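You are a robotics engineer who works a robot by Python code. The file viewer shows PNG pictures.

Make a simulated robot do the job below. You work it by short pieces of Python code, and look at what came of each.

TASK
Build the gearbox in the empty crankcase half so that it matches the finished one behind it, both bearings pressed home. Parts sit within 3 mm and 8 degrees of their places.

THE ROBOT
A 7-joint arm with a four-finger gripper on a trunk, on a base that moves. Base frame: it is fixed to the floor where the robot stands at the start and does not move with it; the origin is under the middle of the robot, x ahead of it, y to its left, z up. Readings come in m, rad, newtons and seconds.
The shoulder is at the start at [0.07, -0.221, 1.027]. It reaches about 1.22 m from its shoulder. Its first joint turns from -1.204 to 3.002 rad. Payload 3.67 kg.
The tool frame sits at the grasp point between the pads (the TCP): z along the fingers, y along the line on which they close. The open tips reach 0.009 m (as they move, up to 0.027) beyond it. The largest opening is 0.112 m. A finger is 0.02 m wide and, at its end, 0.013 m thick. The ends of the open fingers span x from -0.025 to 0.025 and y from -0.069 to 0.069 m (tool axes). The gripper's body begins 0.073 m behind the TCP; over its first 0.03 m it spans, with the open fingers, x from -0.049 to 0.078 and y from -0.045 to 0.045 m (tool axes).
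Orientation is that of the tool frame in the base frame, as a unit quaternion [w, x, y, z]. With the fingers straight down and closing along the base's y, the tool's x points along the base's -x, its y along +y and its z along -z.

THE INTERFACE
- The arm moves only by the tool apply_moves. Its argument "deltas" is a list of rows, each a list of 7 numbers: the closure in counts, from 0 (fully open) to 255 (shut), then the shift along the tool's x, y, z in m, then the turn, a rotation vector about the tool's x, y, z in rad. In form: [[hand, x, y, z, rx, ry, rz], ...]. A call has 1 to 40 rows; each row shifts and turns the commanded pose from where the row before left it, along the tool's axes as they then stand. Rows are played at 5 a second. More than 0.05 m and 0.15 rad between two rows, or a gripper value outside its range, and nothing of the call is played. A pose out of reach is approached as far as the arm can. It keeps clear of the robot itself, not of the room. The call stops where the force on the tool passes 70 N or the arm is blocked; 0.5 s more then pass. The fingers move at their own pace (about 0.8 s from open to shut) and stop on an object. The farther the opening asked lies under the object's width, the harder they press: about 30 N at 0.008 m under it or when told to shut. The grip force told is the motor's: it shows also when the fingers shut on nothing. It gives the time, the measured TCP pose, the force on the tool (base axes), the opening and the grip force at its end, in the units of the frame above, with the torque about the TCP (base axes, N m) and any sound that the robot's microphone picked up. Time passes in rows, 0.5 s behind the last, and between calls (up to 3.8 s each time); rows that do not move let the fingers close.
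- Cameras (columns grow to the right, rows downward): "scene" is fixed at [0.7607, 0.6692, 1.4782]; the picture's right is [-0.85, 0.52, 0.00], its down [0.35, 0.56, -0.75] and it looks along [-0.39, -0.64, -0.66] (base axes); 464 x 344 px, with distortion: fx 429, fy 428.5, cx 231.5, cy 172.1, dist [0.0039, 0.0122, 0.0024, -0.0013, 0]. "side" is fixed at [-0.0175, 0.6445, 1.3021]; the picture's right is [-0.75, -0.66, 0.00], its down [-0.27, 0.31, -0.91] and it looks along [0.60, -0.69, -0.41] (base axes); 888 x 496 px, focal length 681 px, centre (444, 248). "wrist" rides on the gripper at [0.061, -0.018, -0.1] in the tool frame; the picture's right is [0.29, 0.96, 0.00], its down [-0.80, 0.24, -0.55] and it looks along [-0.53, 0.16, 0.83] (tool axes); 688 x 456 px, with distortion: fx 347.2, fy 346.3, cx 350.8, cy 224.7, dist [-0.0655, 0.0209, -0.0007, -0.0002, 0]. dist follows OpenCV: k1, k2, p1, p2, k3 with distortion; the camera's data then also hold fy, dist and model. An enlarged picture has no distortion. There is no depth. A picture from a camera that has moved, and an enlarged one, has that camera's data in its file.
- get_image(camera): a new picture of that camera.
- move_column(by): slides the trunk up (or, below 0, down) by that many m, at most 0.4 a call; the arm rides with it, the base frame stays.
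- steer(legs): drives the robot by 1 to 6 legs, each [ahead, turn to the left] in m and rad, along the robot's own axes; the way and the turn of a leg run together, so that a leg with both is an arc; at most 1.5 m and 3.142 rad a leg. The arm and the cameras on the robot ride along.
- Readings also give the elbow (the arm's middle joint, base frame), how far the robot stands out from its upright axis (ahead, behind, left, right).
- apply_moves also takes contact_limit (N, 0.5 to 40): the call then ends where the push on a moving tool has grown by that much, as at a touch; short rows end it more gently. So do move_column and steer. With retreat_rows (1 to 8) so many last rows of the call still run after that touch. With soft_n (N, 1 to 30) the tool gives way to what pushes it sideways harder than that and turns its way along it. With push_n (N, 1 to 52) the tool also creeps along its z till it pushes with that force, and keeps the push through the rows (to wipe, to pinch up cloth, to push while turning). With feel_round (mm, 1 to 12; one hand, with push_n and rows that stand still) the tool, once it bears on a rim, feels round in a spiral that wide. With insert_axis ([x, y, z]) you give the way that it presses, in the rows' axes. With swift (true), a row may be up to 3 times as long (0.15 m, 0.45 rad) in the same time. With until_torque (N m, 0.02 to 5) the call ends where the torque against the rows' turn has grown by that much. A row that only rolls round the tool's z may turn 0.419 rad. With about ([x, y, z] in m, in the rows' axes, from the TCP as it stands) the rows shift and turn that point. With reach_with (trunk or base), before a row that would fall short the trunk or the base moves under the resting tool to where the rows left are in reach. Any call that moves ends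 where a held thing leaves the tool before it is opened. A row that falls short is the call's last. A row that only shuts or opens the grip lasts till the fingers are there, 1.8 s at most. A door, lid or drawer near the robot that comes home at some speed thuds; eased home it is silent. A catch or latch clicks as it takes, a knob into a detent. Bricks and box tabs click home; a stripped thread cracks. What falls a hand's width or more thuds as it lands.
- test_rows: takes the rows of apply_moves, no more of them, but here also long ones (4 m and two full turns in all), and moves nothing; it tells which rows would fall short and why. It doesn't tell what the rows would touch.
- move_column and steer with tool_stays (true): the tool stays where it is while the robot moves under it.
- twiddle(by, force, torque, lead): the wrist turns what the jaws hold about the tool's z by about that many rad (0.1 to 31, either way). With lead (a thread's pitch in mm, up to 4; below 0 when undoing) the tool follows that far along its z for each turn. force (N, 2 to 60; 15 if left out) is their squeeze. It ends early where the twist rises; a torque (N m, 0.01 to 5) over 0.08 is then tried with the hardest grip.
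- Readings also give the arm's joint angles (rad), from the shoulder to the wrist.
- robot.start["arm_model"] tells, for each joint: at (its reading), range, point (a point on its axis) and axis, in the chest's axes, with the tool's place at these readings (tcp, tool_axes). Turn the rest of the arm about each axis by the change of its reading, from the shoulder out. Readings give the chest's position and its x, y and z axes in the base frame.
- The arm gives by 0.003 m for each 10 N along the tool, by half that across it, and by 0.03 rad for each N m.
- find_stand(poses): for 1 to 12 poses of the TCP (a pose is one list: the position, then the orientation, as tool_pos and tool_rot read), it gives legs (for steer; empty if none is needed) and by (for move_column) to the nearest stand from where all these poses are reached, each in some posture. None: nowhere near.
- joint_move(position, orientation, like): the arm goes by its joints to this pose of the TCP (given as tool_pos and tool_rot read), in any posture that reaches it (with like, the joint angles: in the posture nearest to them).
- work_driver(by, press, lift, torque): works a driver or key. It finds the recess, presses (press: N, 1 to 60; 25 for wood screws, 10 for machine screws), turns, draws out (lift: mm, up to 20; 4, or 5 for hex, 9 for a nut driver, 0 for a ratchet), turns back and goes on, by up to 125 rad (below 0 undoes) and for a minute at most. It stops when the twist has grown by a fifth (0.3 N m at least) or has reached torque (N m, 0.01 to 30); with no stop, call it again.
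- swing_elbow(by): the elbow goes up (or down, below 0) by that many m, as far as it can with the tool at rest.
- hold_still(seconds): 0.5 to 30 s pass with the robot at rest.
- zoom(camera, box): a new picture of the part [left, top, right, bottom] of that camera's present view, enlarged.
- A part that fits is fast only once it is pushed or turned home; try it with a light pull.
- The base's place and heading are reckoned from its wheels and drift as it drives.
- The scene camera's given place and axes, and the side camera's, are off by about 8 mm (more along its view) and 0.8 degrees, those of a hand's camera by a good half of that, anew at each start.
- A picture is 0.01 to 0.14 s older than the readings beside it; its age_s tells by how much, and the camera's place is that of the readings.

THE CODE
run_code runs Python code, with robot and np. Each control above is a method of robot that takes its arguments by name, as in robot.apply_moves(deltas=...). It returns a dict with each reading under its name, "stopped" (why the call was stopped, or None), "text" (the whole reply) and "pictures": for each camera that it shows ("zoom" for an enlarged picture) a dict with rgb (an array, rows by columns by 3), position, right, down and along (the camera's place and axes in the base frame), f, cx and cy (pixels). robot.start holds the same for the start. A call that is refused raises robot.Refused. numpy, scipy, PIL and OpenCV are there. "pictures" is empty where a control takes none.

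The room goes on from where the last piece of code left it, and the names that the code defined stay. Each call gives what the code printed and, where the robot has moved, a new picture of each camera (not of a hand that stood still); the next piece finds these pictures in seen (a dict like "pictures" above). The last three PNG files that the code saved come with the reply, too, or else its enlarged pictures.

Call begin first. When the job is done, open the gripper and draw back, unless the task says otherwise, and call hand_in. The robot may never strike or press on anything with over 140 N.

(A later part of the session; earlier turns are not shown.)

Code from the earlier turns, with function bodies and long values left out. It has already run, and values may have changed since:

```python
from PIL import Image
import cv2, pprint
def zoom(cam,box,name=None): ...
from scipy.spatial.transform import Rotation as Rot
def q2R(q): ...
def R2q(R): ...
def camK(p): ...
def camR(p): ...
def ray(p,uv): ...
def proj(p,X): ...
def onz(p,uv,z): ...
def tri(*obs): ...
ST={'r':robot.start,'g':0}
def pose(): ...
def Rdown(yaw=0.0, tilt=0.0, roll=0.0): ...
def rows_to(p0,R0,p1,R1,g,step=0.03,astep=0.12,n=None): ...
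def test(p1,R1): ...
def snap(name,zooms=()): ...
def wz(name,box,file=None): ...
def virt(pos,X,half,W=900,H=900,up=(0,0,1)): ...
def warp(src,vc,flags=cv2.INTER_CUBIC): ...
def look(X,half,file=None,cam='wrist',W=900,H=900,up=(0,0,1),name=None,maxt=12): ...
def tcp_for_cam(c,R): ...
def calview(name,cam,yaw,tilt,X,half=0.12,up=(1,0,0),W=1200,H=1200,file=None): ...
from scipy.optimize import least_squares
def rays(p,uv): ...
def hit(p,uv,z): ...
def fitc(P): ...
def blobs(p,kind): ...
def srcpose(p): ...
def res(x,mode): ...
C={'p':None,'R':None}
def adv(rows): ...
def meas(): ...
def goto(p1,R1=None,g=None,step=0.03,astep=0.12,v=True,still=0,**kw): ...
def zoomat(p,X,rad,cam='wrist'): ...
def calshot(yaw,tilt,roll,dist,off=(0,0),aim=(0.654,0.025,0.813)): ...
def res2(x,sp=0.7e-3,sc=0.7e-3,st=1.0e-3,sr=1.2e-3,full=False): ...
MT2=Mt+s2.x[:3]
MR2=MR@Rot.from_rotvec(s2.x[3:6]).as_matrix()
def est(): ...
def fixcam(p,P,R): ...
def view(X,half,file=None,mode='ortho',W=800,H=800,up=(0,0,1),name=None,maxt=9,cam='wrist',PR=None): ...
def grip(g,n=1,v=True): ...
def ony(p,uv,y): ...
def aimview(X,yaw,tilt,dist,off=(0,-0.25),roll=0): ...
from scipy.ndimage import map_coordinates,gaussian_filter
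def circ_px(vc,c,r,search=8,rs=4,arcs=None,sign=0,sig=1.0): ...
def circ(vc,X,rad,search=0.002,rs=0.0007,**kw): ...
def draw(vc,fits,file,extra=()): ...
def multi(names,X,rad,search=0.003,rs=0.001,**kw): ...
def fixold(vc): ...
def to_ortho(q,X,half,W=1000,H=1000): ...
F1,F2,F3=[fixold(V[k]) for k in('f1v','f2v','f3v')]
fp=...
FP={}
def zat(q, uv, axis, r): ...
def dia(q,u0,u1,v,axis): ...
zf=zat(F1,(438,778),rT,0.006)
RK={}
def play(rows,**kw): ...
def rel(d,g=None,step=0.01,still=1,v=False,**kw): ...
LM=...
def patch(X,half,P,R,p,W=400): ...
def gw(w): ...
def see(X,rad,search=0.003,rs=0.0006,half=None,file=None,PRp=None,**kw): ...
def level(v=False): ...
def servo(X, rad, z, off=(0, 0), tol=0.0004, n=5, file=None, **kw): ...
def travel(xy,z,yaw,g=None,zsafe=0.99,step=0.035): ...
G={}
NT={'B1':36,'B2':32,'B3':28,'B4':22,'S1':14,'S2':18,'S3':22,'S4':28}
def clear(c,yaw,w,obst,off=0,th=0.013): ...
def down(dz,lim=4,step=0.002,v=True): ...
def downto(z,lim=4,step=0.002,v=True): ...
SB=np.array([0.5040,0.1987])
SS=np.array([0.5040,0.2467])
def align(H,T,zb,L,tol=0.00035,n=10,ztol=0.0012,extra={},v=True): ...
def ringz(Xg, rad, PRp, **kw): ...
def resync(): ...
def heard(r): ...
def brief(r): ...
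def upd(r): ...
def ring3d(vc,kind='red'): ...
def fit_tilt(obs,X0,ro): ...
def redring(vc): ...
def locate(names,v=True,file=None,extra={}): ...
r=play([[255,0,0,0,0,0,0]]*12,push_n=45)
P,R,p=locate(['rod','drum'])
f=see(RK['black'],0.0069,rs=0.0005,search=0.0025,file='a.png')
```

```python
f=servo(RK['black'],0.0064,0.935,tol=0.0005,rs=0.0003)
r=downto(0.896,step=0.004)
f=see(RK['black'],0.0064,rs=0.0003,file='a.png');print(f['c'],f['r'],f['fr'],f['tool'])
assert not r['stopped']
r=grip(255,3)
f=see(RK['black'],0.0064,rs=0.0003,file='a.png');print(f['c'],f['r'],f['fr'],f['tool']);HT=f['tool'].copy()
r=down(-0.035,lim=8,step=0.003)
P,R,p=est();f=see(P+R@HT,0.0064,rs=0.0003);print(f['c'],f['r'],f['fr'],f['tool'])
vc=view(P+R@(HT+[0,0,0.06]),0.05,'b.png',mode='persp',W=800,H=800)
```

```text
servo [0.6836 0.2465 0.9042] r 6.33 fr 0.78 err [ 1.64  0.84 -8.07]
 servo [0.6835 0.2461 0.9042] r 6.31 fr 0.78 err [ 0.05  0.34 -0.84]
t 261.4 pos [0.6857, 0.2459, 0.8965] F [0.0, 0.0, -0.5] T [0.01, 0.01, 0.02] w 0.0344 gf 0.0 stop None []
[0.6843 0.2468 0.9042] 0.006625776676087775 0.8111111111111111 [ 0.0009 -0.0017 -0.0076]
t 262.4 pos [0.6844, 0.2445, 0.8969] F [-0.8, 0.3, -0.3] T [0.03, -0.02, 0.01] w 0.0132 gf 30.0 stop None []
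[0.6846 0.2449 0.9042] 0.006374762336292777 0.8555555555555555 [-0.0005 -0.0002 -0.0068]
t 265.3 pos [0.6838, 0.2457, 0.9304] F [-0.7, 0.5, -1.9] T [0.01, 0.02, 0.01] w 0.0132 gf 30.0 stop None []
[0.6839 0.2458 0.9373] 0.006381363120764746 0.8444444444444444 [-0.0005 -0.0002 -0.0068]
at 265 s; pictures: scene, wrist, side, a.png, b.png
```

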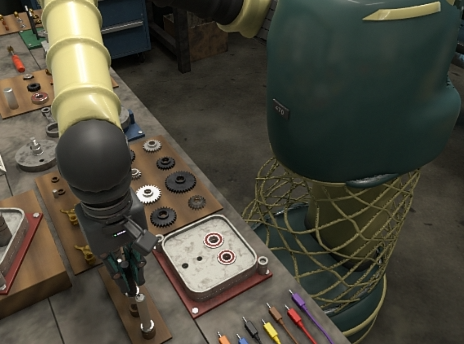

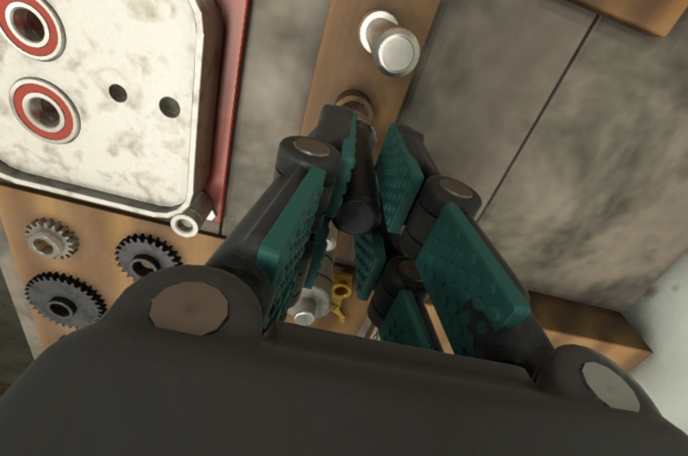

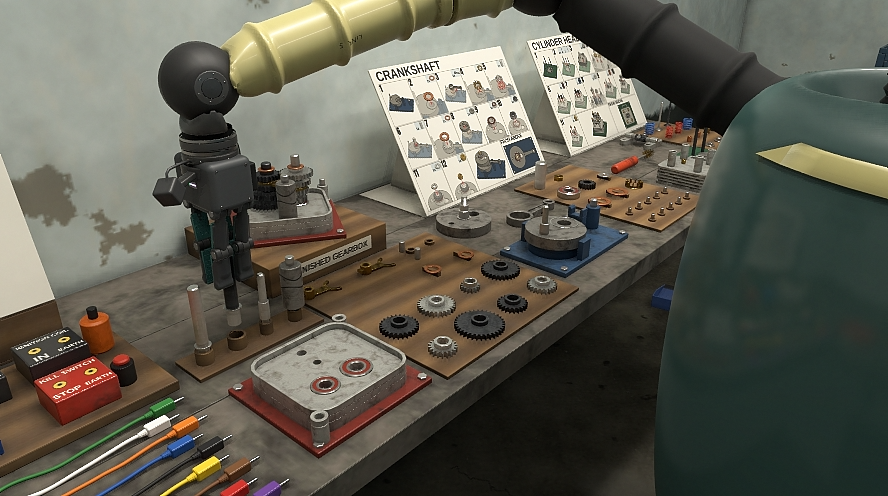

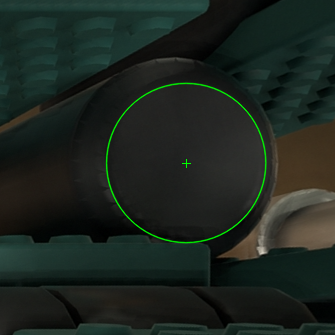

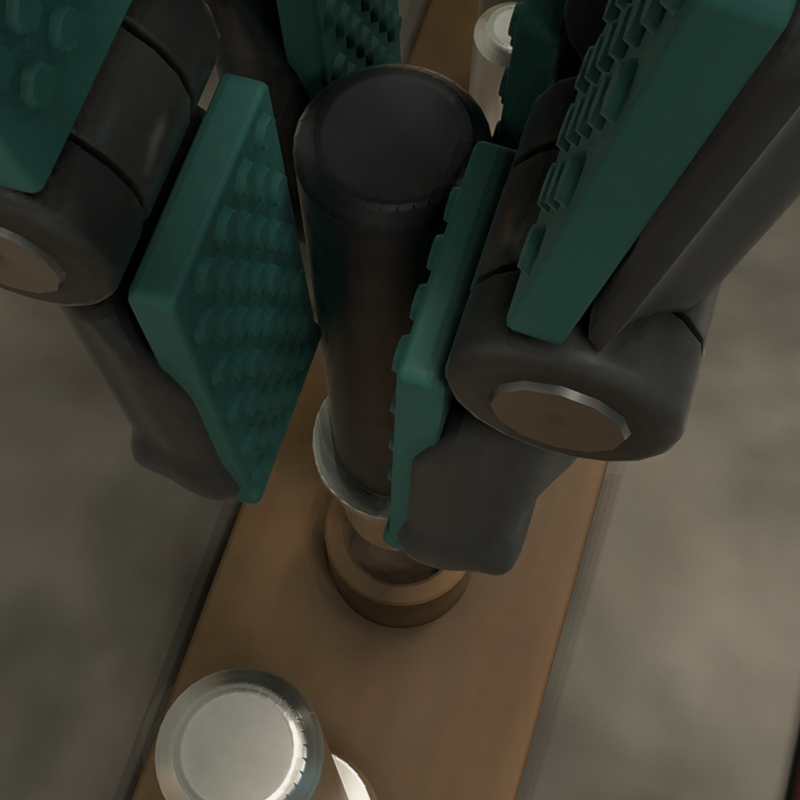

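```python
FC={'side':(np.zeros(3),np.eye(3)),'scene':(np.zeros(3),np.eye(3))}
def fixfixed(q,cam):
    q=dict(q);dt,dR=FC[cam];A=dR@camR(q);q['position']=np.array(q['position'])+dt;q['right'],q['down'],q['along']=A[:,0],A[:,1],A[:,2];return q
BASE={c:robot.get_image(camera=c)['pictures'][c] for c in FC}
def fzoom(cam,X,half):
    return fixfixed(zoomat(fixfixed(BASE[cam],cam),X,half,cam),cam)
def fortho(cam,X,half,W=400):
    return to_ortho(fzoom(cam,X,half),X,half,W,W)
def fpersp(cam,X,half,W=500,H=500):
    z=fzoom(cam,X,half*max(1,H/W));vc=virt(z['position'],X,half,W,H);vc['rgb']=warp(z,vc)[0];return vc
def solve_fixed(cam,obs):
    # obs: world point, ray in the camera's axes, sigma (m)
    b=BASE[cam];c0=np.array(b['position']);R0=camR(b)
    def f(x):
        R=Rot.from_rotvec(x[3:]).as_matrix()@R0;o=list(x[:3]/0.008)+list(x[3:]/0.014)
        for X,d,sg in obs:
            q=R.T@(X-c0-x[:3]);o+=list((q[:2]-d[:2]/d[2]*q[2])/sg)
        return np.array(o)
    s_=least_squares(f,np.zeros(6),x_scale=1e-3,loss='soft_l1');FC[cam]=(s_.x[:3],Rot.from_rotvec(s_.x[3:]).as_matrix())
    print(cam,s_.x,'res mm',np.round(s_.fun[6:]*np.repeat([o[2] for o in obs],2)*1e3,2))
rough={'side':[([*SB,0.830],(356.2,366.3)),([*SS,0.830],(323.7,384.9)),([0.5779,0.2227,0.83],(302.5,353)),([0.456,0.2947,0.841],(319.5,416)),([0.5939,0.1466,0.841],(339,317.5)),(RK['silver'],(194,287.5)),(RK['drum'],(290.5,257.5)),(FP['silverTop'],(294.5,156)),(G['B1'],(479,317))],
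'scene':[([*SB,0.830],(213.5,241)),([*SS,0.830],(226,257.5)),([0.5779,0.2227,0.83],(184.5,265.5)),([0.456,0.2947,0.841],(263,260.5)),([0.5939,0.1466,0.841],(158.5,238.5)),(RK['silver'],(140,297)),(RK['drum'],(109,239)),(G['B1'],(180,178))]}
for cam in FC:
    solve_fixed(cam,[(np.array(X),camR(BASE[cam]).T@ray(BASE[cam],uv)[1],0.001) for X,uv in rough[cam]])
    for it in range(1):
        obs=[]
        for n in ['brgS','brgB','rod','drum']:
            X,rad=LM[n];X=np.array(X);z=fzoom(cam,X,0.03);vc=to_ortho(z,X,rad+0.008,int((rad+0.008)*2/0.00018),int((rad+0.008)*2/0.00018))
            f=circ(vc,X,rad,search=0.004,rs=0.0002,sign=1 if n[0]=='b' else 0);print(n,np.round((f['c']-X)*1e3,2),round(f['r']*1e3,2),round(f['fr'],2),round(f['e'],2))
            obs.append((X,camR(z).T@(f['c']-z['position']),0.0001))
        solve_fixed(cam,obs+[(np.array(X),camR(BASE[cam]).T@ray(BASE[cam],uv)[1],0.0015) for X,uv in rough[cam][3:]])
```

```text
side [-0.0095  0.002   0.003   0.0048  0.0033 -0.0009] res mm [ 0.28  1.06  2.16  0.39 -0.63  0.12 -0.42 -0.96  0.56  0.14  0.03 -0.13 -1.52 -0.79  0.12  0.09 -0.   -0.02]
brgS [0.3  0.03 0.  ] 14.89 1.0 0.48
brgB [ 0.23 -0.06 -0.  ] 17.01 1.0 0.32
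rod [0.41 0.21 0.  ] 5.25 1.0 0.23
drum [0.83 0.09 0.  ] 6.25 1.0 0.24
side [-0.0055  0.0033 -0.0009  0.0003  0.0042 -0.0034] res mm [-0.02 -0.   -0.01  0.03  0.02 -0.09  0.03  0.06 -0.48 -1.05  0.13 -0.05 -1.02 -1.06 -2.15 -1.42 -0.86 -0.55  0.17  0.26]
scene [-0.0048 -0.0016  0.0048  0.0069 -0.0038 -0.0059] res mm [-0.03 -1.19  0.78  0.09  1.19  0.81 -0.72  0.36  0.82 -0.66 -0.2   0.11 -0.89 -0.94 -0.58  1.12]
brgS [-0.61 -0.98  0.  ] 14.9 1.0 0.26
brgB [-0.54 -1.05  0.  ] 16.96 1.0 0.26
rod [-0.09 -0.69  0.  ] 5.25 1.0 0.23
drum [ 0.   -0.68  0.  ] 6.26 1.0 0.22
scene [-0.0096 -0.      0.0004  0.0019 -0.01   -0.0061] res mm [ 0.    0.04 -0.04  0.02  0.05 -0.12  0.    0.02 -0.41 -0.84  0.25 -1.03 -1.48  0.03 -2.22 -1.01 -0.87  0.3 ]
at 265 s; pictures: 963_zoom.png, 964_zoom.png, 965_zoom.png
```

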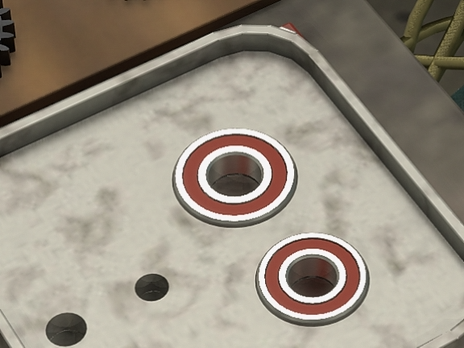

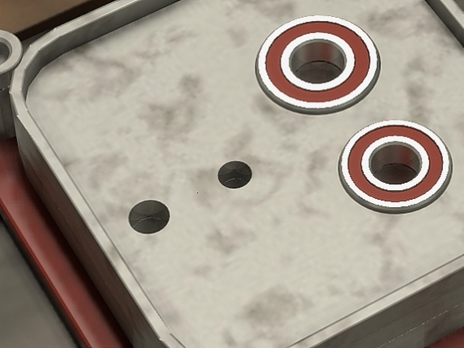

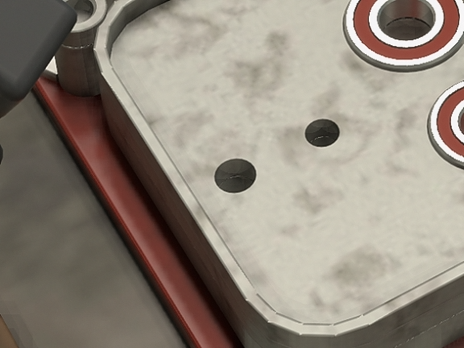

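```python
HBs=np.array([-0.0005,-0.0001,-0.0068+0.098])
travel(SB,0.945,-90,zsafe=0.985)
P,R,p,e=align(HBs,SB,0.838,['brgS','rod','drum'],tol=0.0005)
X=P+R@HBs
a=fpersp('side',X+[0,0,0.015],0.03,500,600);b=fpersp('scene',X+[0,0,0.015],0.03,500,600)
def line(vc,A,B,col=(0,255,0),im=None):
    uv=proj(vc,[A,B]);cv2.line(im,tuple((uv[0]*16).astype(int)),tuple((uv[1]*16).astype(int)),col,1,cv2.LINE_AA,4)
ims=[]
for vc in(a,b):
    im=vc['rgb'].copy();line(vc,[*SB,0.825],[*SB,0.90],im=im);ims.append(im)
Image.fromarray(np.hstack(ims)).save('a.png')
```

```text
loc [0.5032 0.2002 0.9457] dP [ 1.18  0.08 -0.35] tilt [ 0.1 -3.1] [('brgS', 1.0, 0.26), ('rod', 1.0, 0.23), ('drum', 1.0, 0.24)] res 0.04
  align err [  0.6   -1.02 -16.47]
  align err [0.75 1.87 1.74]
  align err [0.43 0.24 1.35]
  align err [ 0.63  0.23 -0.4 ]
  align err [ 0.74  0.03 -0.63]
  align err [-0.19 -0.29 -0.71]
at 273 s; pictures: scene, wrist, side, a.png
```

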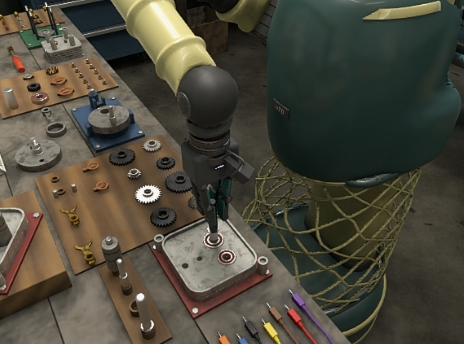

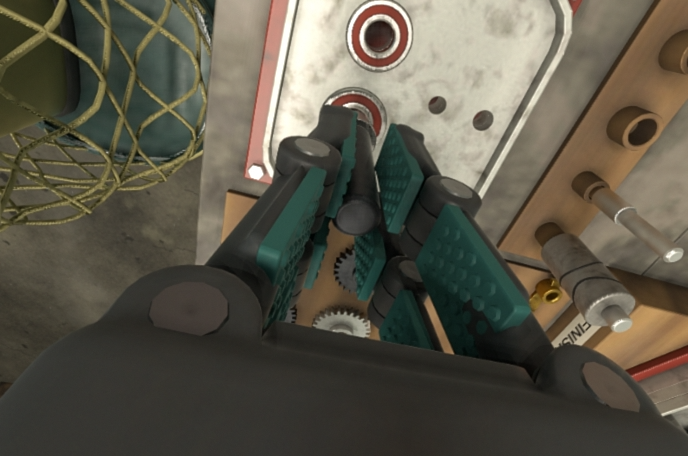

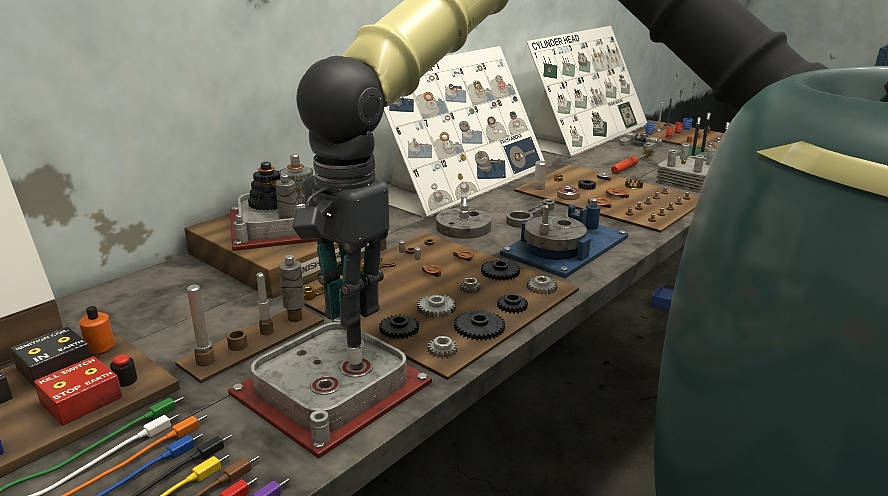

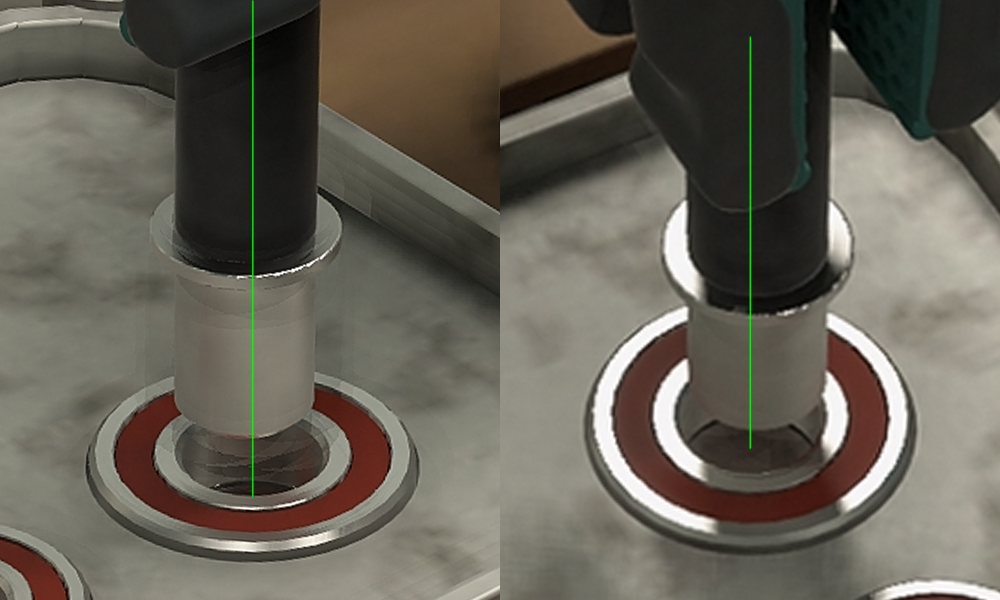

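```python
def axis_at(X,rad,h=0.004,search=0.003,cams=('side','scene'),file=None,v=True):
    # xy of an upright cylinder's axis at the height of X, from its silhouettes
    X=np.array(X,float);A=[];b=[];ims=[]
    for cam in cams:
        half=0.024;vc=fpersp(cam,X,half,480,480) if cam!='wrist' else view(X,half,mode='persp',W=480,H=480)
        k=240/half;g=np.log(vc['rgb'].astype(np.float32)+20)
        n=int(h*k*np.hypot(*vc['along'][:2]));band=g[240-n:240+n+1]
        d=np.abs(np.gradient(gaussian_filter(band,(1.5,1,0)),axis=1)).mean((0,2))
        us=np.arange(-search*k,search*k,0.2);best=(-1,)
        for rr in rad*k+np.arange(-1.5,1.6,0.5):
            sc_=np.sqrt(np.interp(239.5+us-rr,np.arange(480),d)*np.interp(239.5+us+rr,np.arange(480),d));i=sc_.argmax()
            if sc_[i]>best[0]: best=(sc_[i],us[i],rr)
        A.append(vc['right'][:2]);b.append(best[1]/k)
        im=vc['rgb'].copy()
        for sg in(-1,1):
            u=int(round(239.5+best[1]+sg*best[2]));cv2.line(im,(u,240-n),(u,240+n),(0,255,0),1)
        ims.append(im)
    d=np.linalg.lstsq(np.array(A),np.array(b),rcond=None)[0]
    if file: Image.fromarray(np.hstack(ims)).save(file)
    if v: print('axis at z',round(X[2],4),X[:2]+d,'off',np.round(d*1e3,2))
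    return np.r_[X[:2]+d,X[2]]
P,R,p=locate(['brgS','rod','drum'])
A1=axis_at([*SB,0.848],0.00835,file='a.png')
h1=R.T@(A1-P);print('tool',h1)
sl=(h1-HT)/(h1[2]-HT[2]);print('slope',sl)
HBs=HT+sl*0.098;print(HBs)
```

```text
loc [0.5042 0.1995 0.9299] dP [ 0.3   0.47 -0.06] tilt [-0.2 -1.4] [('brgS', 1.0, 0.29), ('rod', 1.0, 0.25), ('drum', 1.0, 0.24)] res 0.03
axis at z 0.848 [0.5038 0.2002] off [-0.24  1.47]
tool [ 0.0007 -0.0005  0.0819]
slope [ 0.0135 -0.0032  1.    ]
[ 0.0008 -0.0006  0.0912]
at 273 s; pictures: a.png
```

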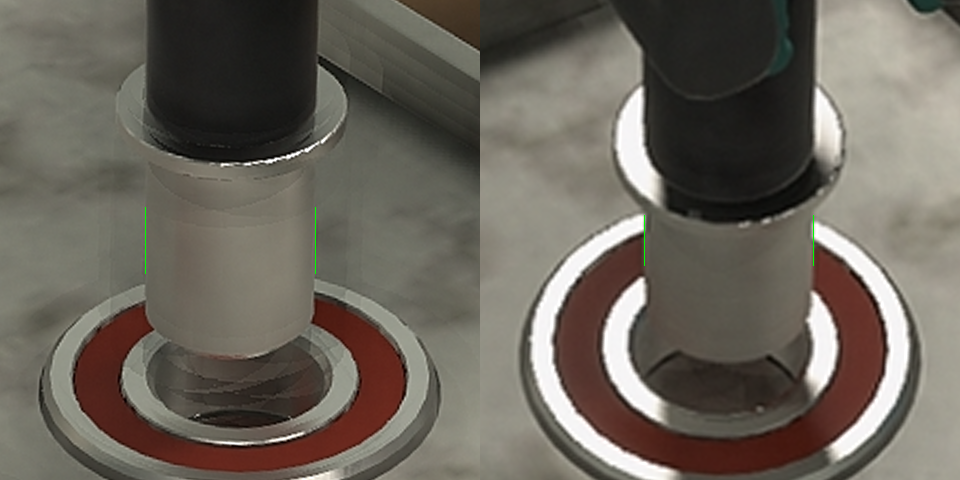

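```python
def upright(ax,about=None,gain=1.0):
    P,R,_=est();a=R@(np.array(ax)/np.linalg.norm(ax));t=np.cross(a,[0,0,-1.])*gain
    Rn=Rot.from_rotvec(t).as_matrix()@C['R'];pn=C['p'].copy()
    if about is not None: pn=pn+C['R']@about-Rn@about
    goto(pn,Rn,v=False,still=1)
    P,R,_=est();print('axis tilt mrad before',np.round(a[:2]*1e3,1),'after',np.round((R@np.array(ax))[:2]*1e3,1))
upright(sl,HBs)
LL=['brgS','rod','drum']
P,R,p,e=align(HBs,SB,0.835,LL)
A1=axis_at([*SB,0.845],0.00835)
r=down(0.012,lim=6,step=0.0012)
P,R,p=locate(LL);print('bottom',P+R@HBs)
```

```text
axis tilt mrad before [-1.9 13.2] after [1.3 0.9]
loc [0.5039 0.201  0.9297] dP [-0.13  0.71  0.02] tilt [-12.4  -4.5] [('brgS', 1.0, 0.27), ('rod', 1.0, 0.25), ('drum', 1.0, 0.23)] res 0.03
  align err [ 0.24 -1.94 -3.53]
  align err [ 0.1   0.07 -0.2 ]
axis at z 0.845 [0.504  0.1986] off [-0.02 -0.12]
t 276.9 pos [0.5042, 0.199, 0.9162] F [-0.7, 1.1, -0.3] T [0.01, 0.1, -0.01] w 0.0132 gf 29.6 stop None []
loc [0.5045 0.199  0.916 ] dP [ 0.14 -0.25 -0.44] tilt [-10.9  -1.5] [('brgS', 1.0, 0.26), ('rod', 1.0, 0.23), ('drum', 1.0, 0.25)] res 0.03
bottom [0.5041 0.1988 0.8248]
at 277 s; pictures: scene, wrist, side, 1023_zoom.png, 1024_zoom.png, 1025_zoom.png
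```

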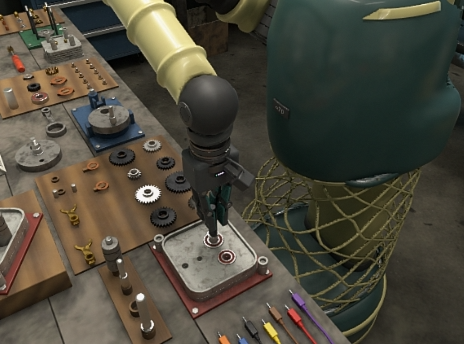

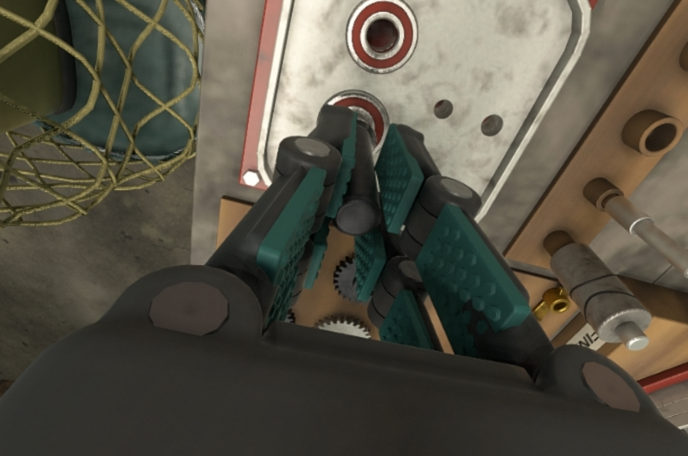

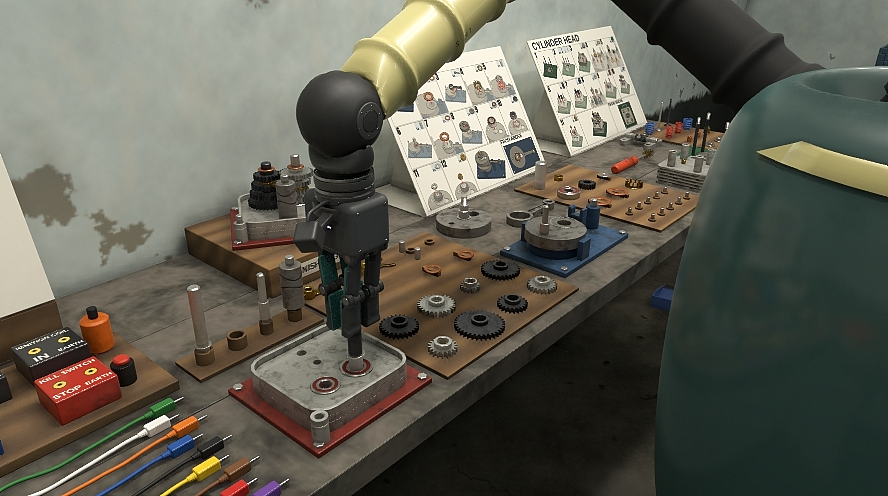

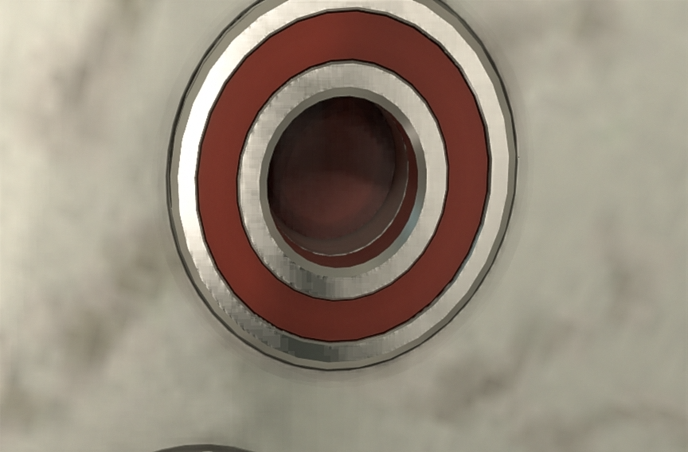

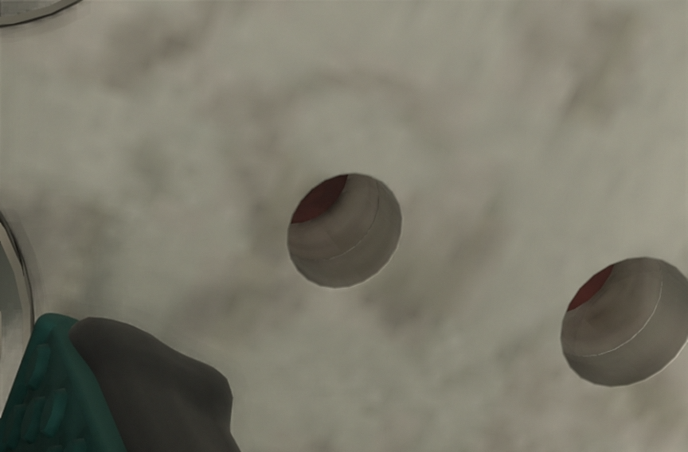

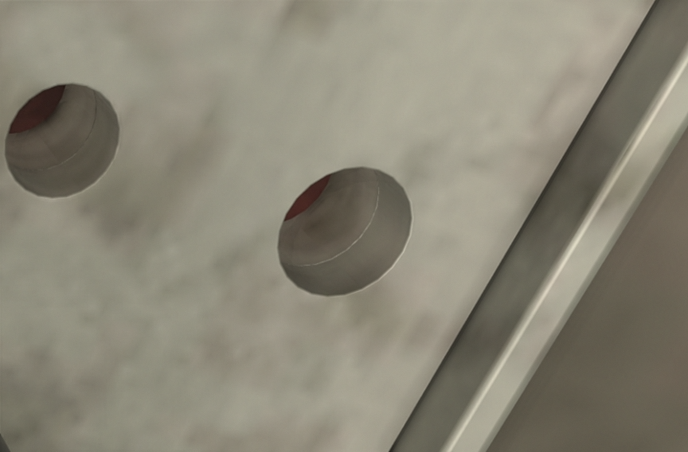

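```python
r=down(0.022,lim=8,step=0.0015)
P,R,p=locate(LL);print('bottom',P+R@HBs,'top',P+R@HT)
f=see(P+R@HT,0.0064,rs=0.0003,PRp=(P,R,p));print(f['c'],f['r'],f['fr'],f['tool'])
z=zoom('side',[315,320,395,385],'b.png')
```

```text
t 280.2 pos [0.5047, 0.1981, 0.8993] F [-3.2, 1.1, 0.5] T [0.13, 0.23, 0.0] w 0.0132 gf 30.0 stop stopped in row 14: the force on the tool changed by as much as was asked; the commanded pose now lies on the row's line, as far along as the tool got []
loc [0.5047 0.1986 0.8989] dP [ 0.1   0.07 -0.07] tilt [-7.1  1.8] [('brgS', 1.0, 0.29), ('rod', 1.0, 0.24), ('drum', 1.0, 0.25)] res 0.01
bottom [0.504  0.1988 0.8077] top [0.5045 0.1981 0.9057]
[0.5048 0.198  0.9057] 0.006098118410701345 0.9666666666666667 [-0.0007  0.0001 -0.0068]
at 280 s; pictures: scene, wrist, side, b.png
```

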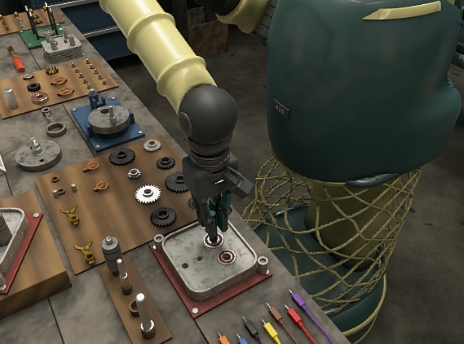

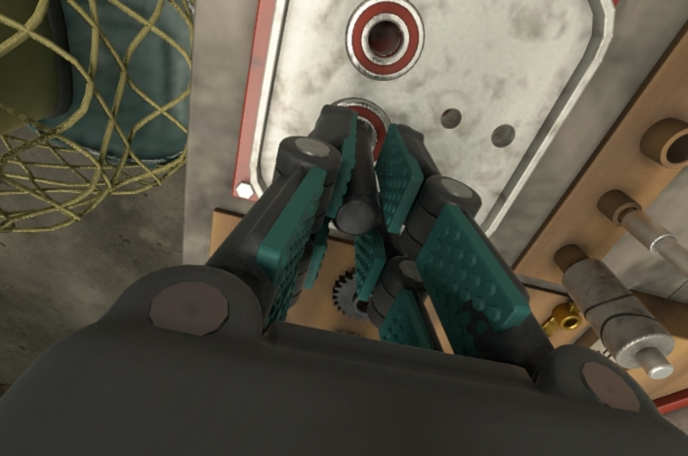

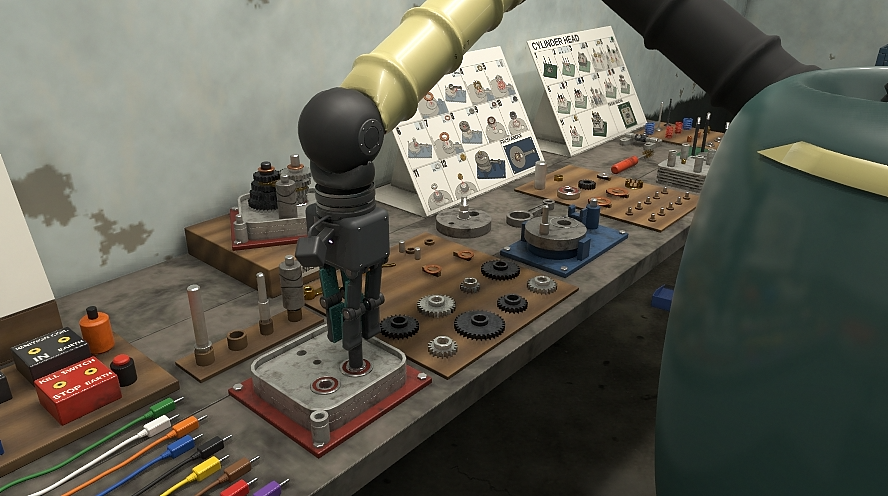

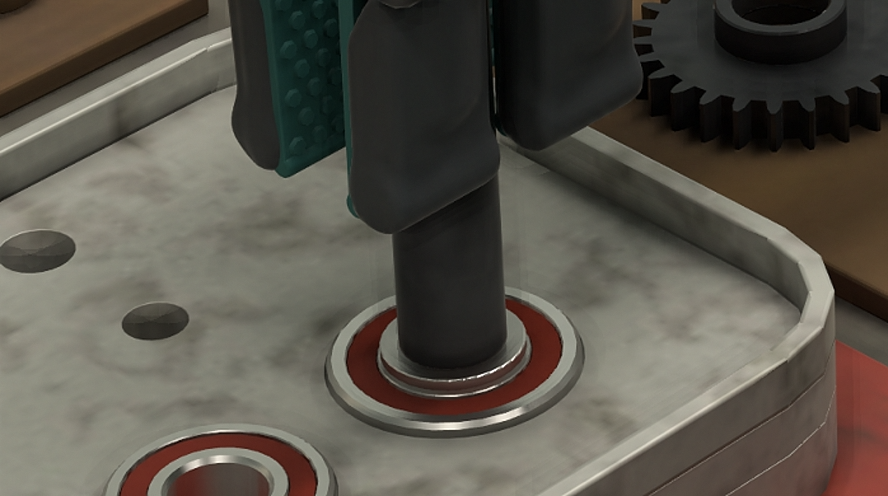

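```python
r=down(0.008,lim=16,step=0.001)
P,R,p=locate(LL);print('top',P+R@HT)
grip(gw(0.034),3)
rel([0,0,0.06],step=0.01,v=True)
A=axis_at([*SB,0.85],0.00845);A2=axis_at([*SB,0.89],0.00845)
z=zoom('side',[315,300,395,385],'b.png')
travel(RK['silver'],0.950,-90,zsafe=0.98)
f=servo(RK['silver'],0.0056,0.946,tol=0.0005,rs=0.0003,file='a.png')
```

```text
t 282.5 pos [0.5043, 0.1984, 0.8992] F [-0.1, 1.1, 0.6] T [0.07, 0.07, -0.01] w 0.0132 gf 29.7 stop stopped in row 8: the force on the tool changed by as much as was asked; the commanded pose now lies on the row's line, as far along as the tool got []
loc [0.5044 0.1988 0.8989] dP [-0.19  0.41 -0.22] tilt [-9.8 -3. ] [('brgS', 1.0, 0.3), ('rod', 1.0, 0.25), ('drum', 1.0, 0.24)] res 0.02
top [0.5042 0.1984 0.9058]
t 283.5 pos [0.5044, 0.1972, 0.8981] F [0.0, -0.5, 0.0] T [-0.04, -0.01, 0.0] w 0.0335 gf 0.0 stop None []
t 285.1 pos [0.5034, 0.1982, 0.958] F [-0.4, -0.2, 0.9] T [0.01, 0.0, -0.04] w 0.0335 gf 0.1 stop None []
axis at z 0.85 [0.504  0.1987] off [-0.03  0.03]
axis at z 0.89 [0.5037 0.1988] off [-0.35  0.11]
 servo [0.6841 0.2954 0.9144] r 5.76 fr 0.93 err [ 1.78  2.23 -2.52]
 servo [0.6834 0.2949 0.9144] r 5.78 fr 0.91 err [-0.24 -0.19 -0.05]
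at 288 s; pictures: scene, wrist, side, b.png, a.png
```

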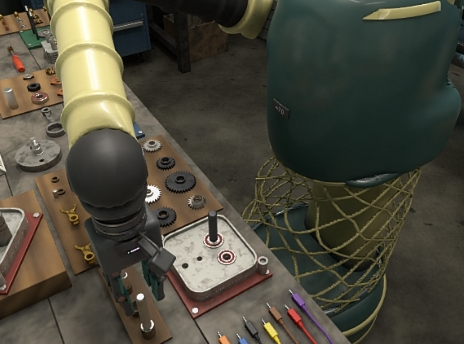

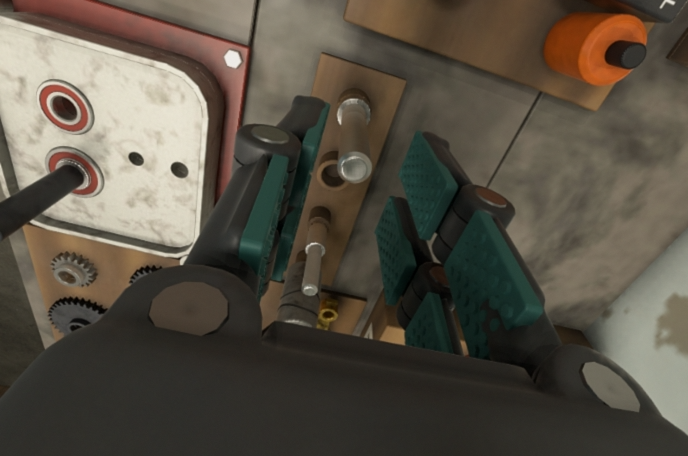

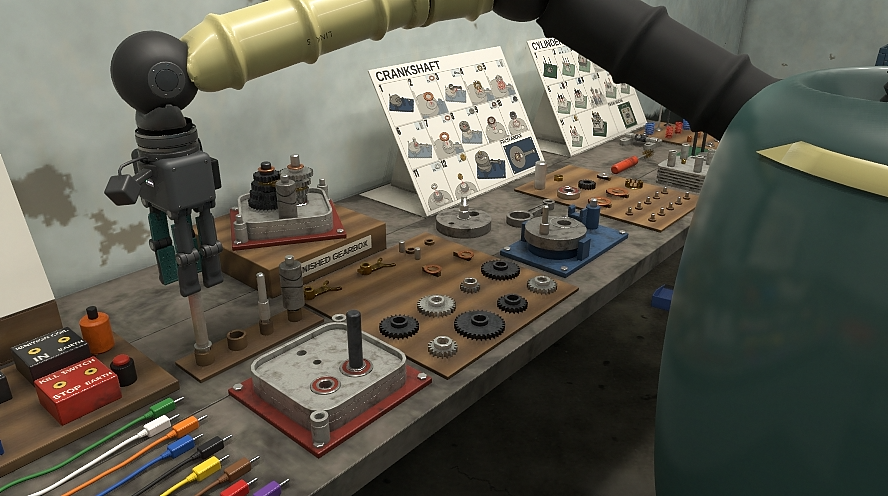

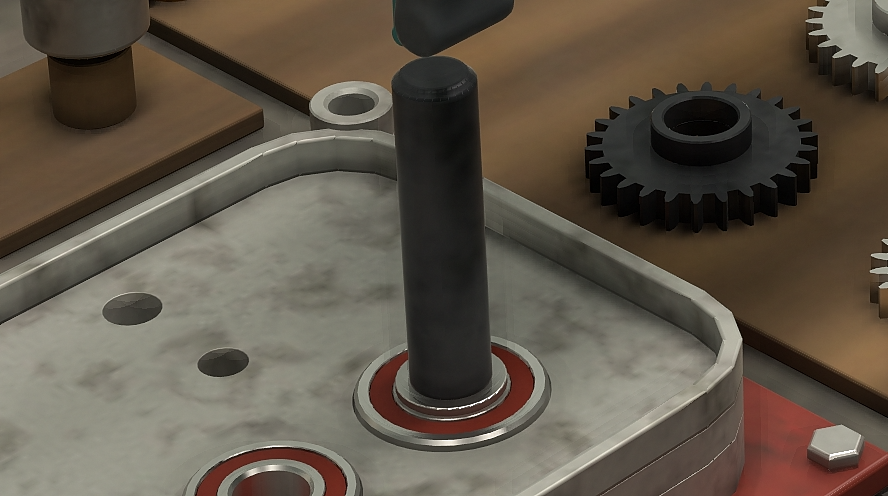

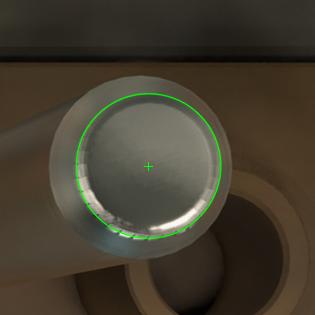

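```python
r=downto(0.906,step=0.004);assert not r['stopped']
f=servo(RK['silver'],0.0057,0.906,tol=0.0006,rs=0.0003,n=3)
r=grip(255,3)
f=see(RK['silver'],0.0057,rs=0.0003,file='b.png');print(f['c'],f['r'],f['fr'],f['tool']);HT=f['tool'].copy()
r=down(-0.035,lim=8,step=0.003);assert not r['stopped']
Ls=0.108
travel(SS,HT[2]+Ls+0.843,-90,zsafe=1.02)
P,R,p=locate(['rod','drum','boss2']);print(P+R@(HT+[0,0,Ls]))
A1=axis_at([*SS,0.852],0.00735,file='a.png',search=0.004)
h1=R.T@(A1-P);print('tool',h1)
sl=(h1-HT)/(h1[2]-HT[2]);print('slope',sl)
HBs=HT+sl*Ls;print(HBs)
```

```text
t 291.1 pos [0.6846, 0.2948, 0.9064] F [-0.2, -1.0, 0.8] T [0.01, -0.03, -0.01] w 0.0335 gf 0.0 stop None []
 servo [0.6837 0.2952 0.9144] r 5.74 fr 0.95 err [-1.4   0.18 -0.59]
 servo [0.6837 0.2945 0.9144] r 5.85 fr 0.94 err [ 0.38 -0.56 -1.57]
 servo [0.6841 0.2951 0.9144] r 5.79 fr 0.9 err [0.04 0.85 1.44]
t 293.4 pos [0.6844, 0.294, 0.9047] F [0.4, 0.2, 1.1] T [0.03, 0.0, 0.02] w 0.0106 gf 29.7 stop None []
[0.684  0.2943 0.9144] 0.005456164577329768 0.8444444444444444 [ 0.0001 -0.0002 -0.01  ]
t 296.2 pos [0.6835, 0.2941, 0.9401] F [0.0, -0.4, -1.3] T [0.0, -0.01, 0.02] w 0.0106 gf 29.9 stop None []
loc [0.5037 0.2468 0.9407] dP [0. 0. 0.] tilt [-0.2  2.1] [] res None
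[0.5033 0.2468 0.8427]
axis at z 0.852 [0.5036 0.2467] off [-0.37 -0.04]
tool [-0.0001  0.0001  0.0887]
slope [-0.0016  0.003   1.    ]
[-0.0001  0.0001  0.098 ]
at 300 s; pictures: scene, wrist, side, b.png, a.png
```

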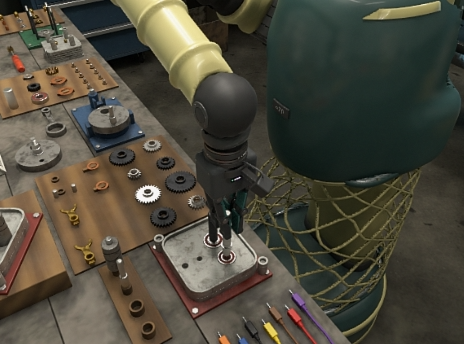

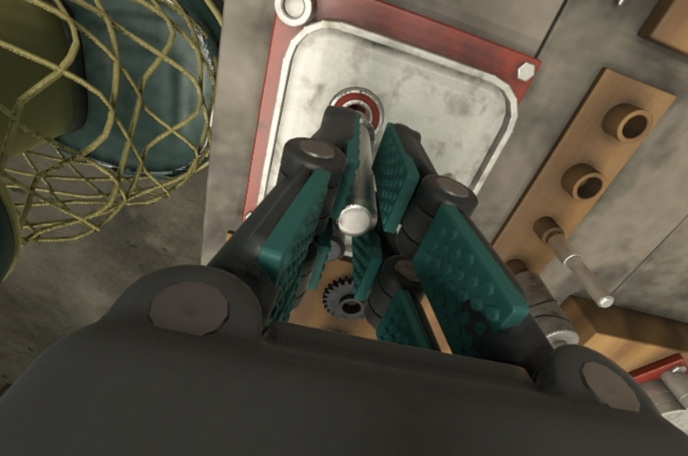

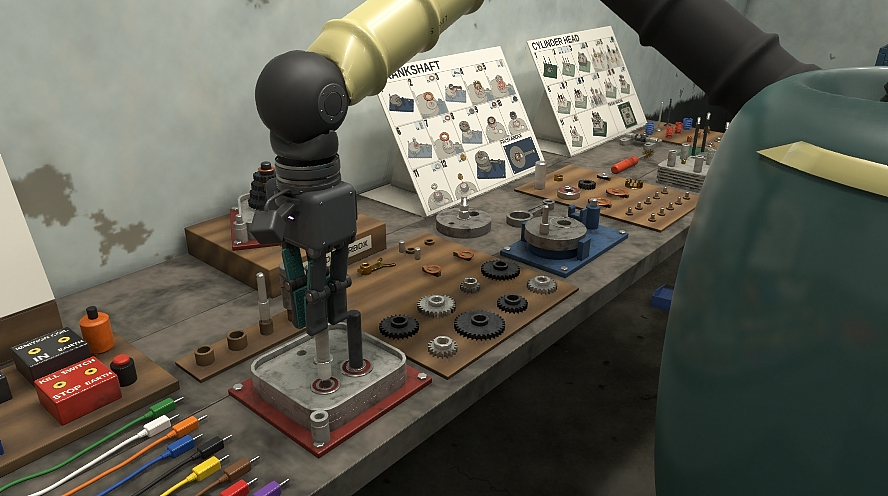

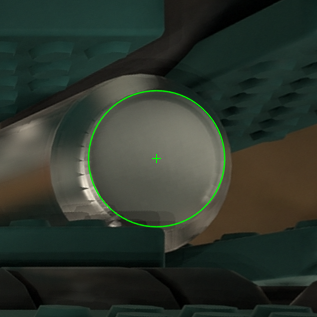

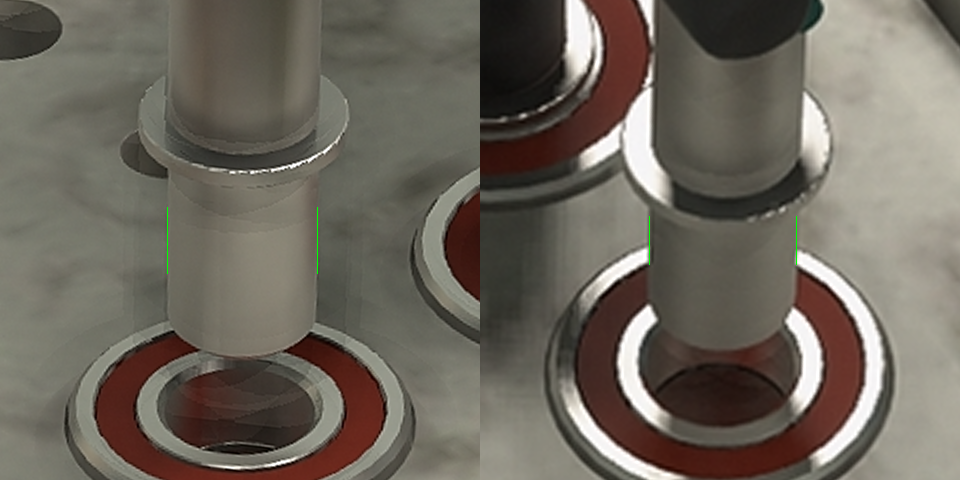

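```python
def align_axis(T,zm,rad,tol=0.00035,n=8,**kw):
    for i in range(n):
        A=axis_at([*T,zm],rad,**kw);e=np.array(T)-A[:2]
        if np.linalg.norm(e)<tol or i==n-1: break
        rel([*(e*(0.6 if np.linalg.norm(e)<0.0012 else 1)),0])
    return e
down(0.007,lim=5)
e=align_axis(SS,0.845,0.00735)
r=down(0.012,lim=6,step=0.0012)
if not r['stopped']:
    r=down(0.022,lim=10,step=0.0015)
P,R,p=est();print('bottom',P+R@HBs,'top',P+R@HT)
z=zoom('side',[285,340,365,405],'b.png')
```

```text
t 301.3 pos [0.5027, 0.2464, 0.9343] F [-0.4, 0.5, -0.8] T [0.02, 0.0, 0.04] w 0.0106 gf 29.7 stop None []
axis at z 0.845 [0.5038 0.2465] off [-0.15 -0.18]
t 303.8 pos [0.5027, 0.246, 0.9206] F [1.0, 1.4, -1.0] T [0.06, -0.09, 0.0] w 0.0106 gf 30.0 stop None []
t 307.1 pos [0.5032, 0.2463, 0.9068] F [0.4, 1.0, 1.1] T [0.0, 0.03, 0.01] w 0.0106 gf 29.6 stop stopped in row 14: the force on the tool changed by as much as was asked; the commanded pose now lies on the row's line, as far along as the tool got []
bottom [0.5035 0.2461 0.809 ] top [0.5035 0.2462 0.917 ]
at 307 s; pictures: scene, wrist, side, b.png
```

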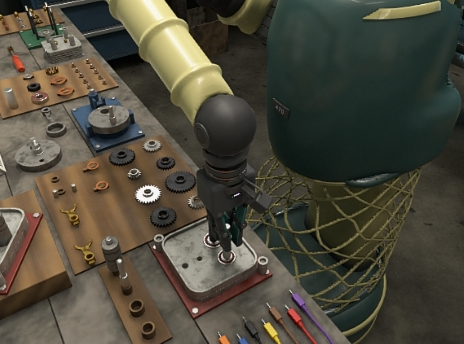

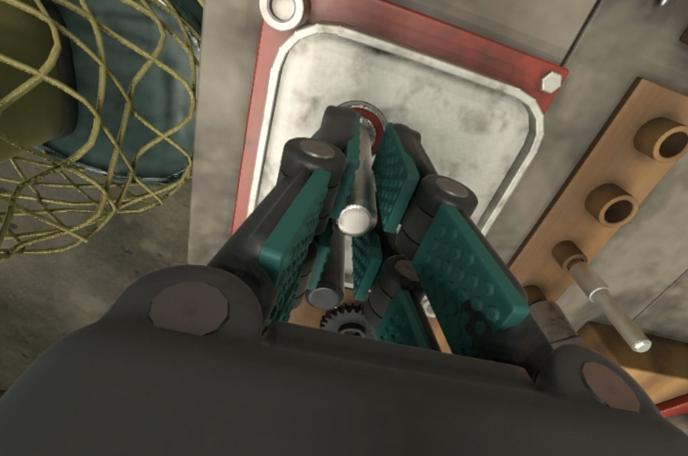

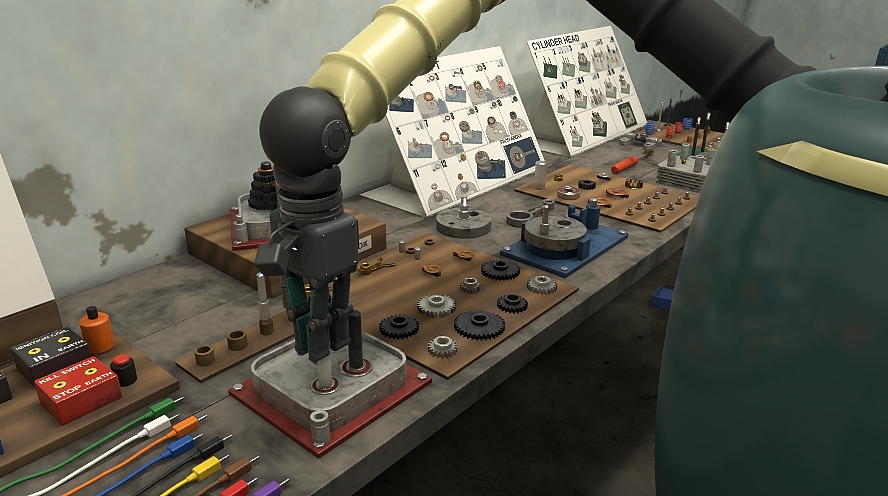

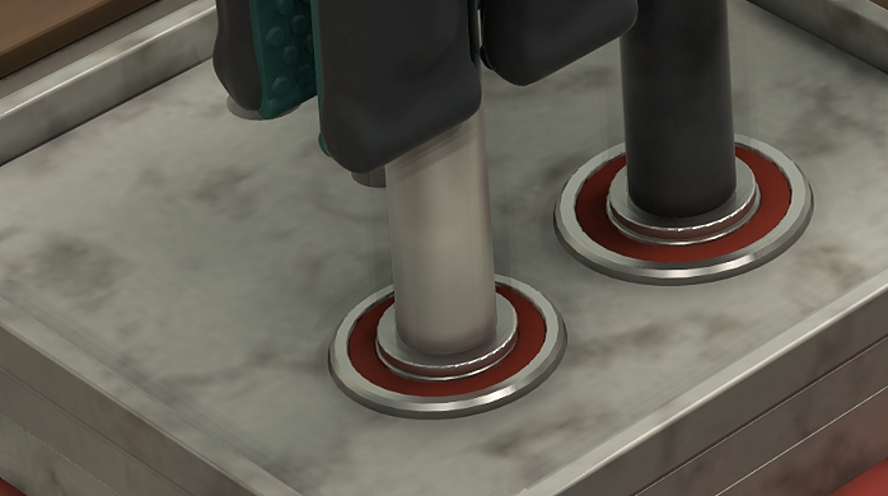

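```python
grip(gw(0.034),3)
rel([0,0,0.07],step=0.01,v=True)
A=axis_at([*SS,0.85],0.0074);A2=axis_at([*SS,0.90],0.0074)
MOD=1.92e-3
ang0=np.arctan2(*(FP['drumTop']-(FP['silverTop']+FP['blackTop'])/2)[[1,0]]);print(np.degrees(ang0),np.degrees(np.arctan2(*(FP['silverTop']-FP['blackTop'])[[1,0]]))-90)
def gear_overlay(vc,im,c,N,ph,z,col=(0,255,0),only_near=False):
    rt=(N/2+1)*MOD
    for i in range(N):
        a=ph+2*np.pi*i/N;u=np.array([np.cos(a),np.sin(a),0])
        X=np.array([c[0],c[1],z])+rt*u
        if only_near and u@(vc['position']-X)<0.08*np.linalg.norm(vc['position']-X): continue
        uv=proj(vc,X)[0];cv2.circle(im,(int(uv[0]*16),int(uv[1]*16)),40,col,-1,cv2.LINE_AA,4)
def shifted(vc,pairs):
    # shift the camera so that the given tops land on their pixels
    q=dict(vc)
    def f(d):
        q['position']=vc['position']+d;return np.r_[np.concatenate([proj(q,X)[0]-np.array(uv) for X,uv in pairs]),d*1e3*0.5]
    q['position']=vc['position']+least_squares(f,np.zeros(3),x_scale=1e-3).x;return q
Fs=[shifted(F,[(FP[k],fp[k][i]) for k in fp]) for i,F in enumerate((F1,F2,F3))]
for i,(F,fn) in enumerate(zip(Fs,'abc')):
    im=F['rgb'].copy()
    for l in range(4):
        z=zf+0.012+0.015*l
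        if i!=1 and (i==0 or l==3): gear_overlay(F,im,FP['silverTop'],NT[f'S{l+1}'],ang0-np.pi/2,z,(255,0,0),i<2)
        N=NT[f'B{l+1}']
        if i!=0 and (i==1 or l==3): gear_overlay(F,im,FP['blackTop'],N,ang0+np.pi/2+np.pi/N,z,(0,255,0),i<2)
    Image.fromarray(im[250:800,450:1000] if i==0 else im[250:800,0:550] if i==1 else im[150:600,300:850]).save(fn+'.png')
```

```text
t 308.1 pos [0.5034, 0.2462, 0.9067] F [-0.2, -0.3, -0.5] T [0.01, 0.02, 0.0] w 0.0341 gf 0.0 stop None []
t 310.1 pos [0.5017, 0.2474, 0.9762] F [0.8, -0.3, -1.1] T [-0.04, 0.01, 0.0] w 0.0341 gf 0.1 stop None []
axis at z 0.85 [0.5037 0.2467] off [-0.31 -0.02]
axis at z 0.9 [0.5032 0.2468] off [-0.76  0.08]
148.1592363349449 -211.79015689412356
at 310 s; pictures: scene, wrist, side, a.png, b.png, c.png
```

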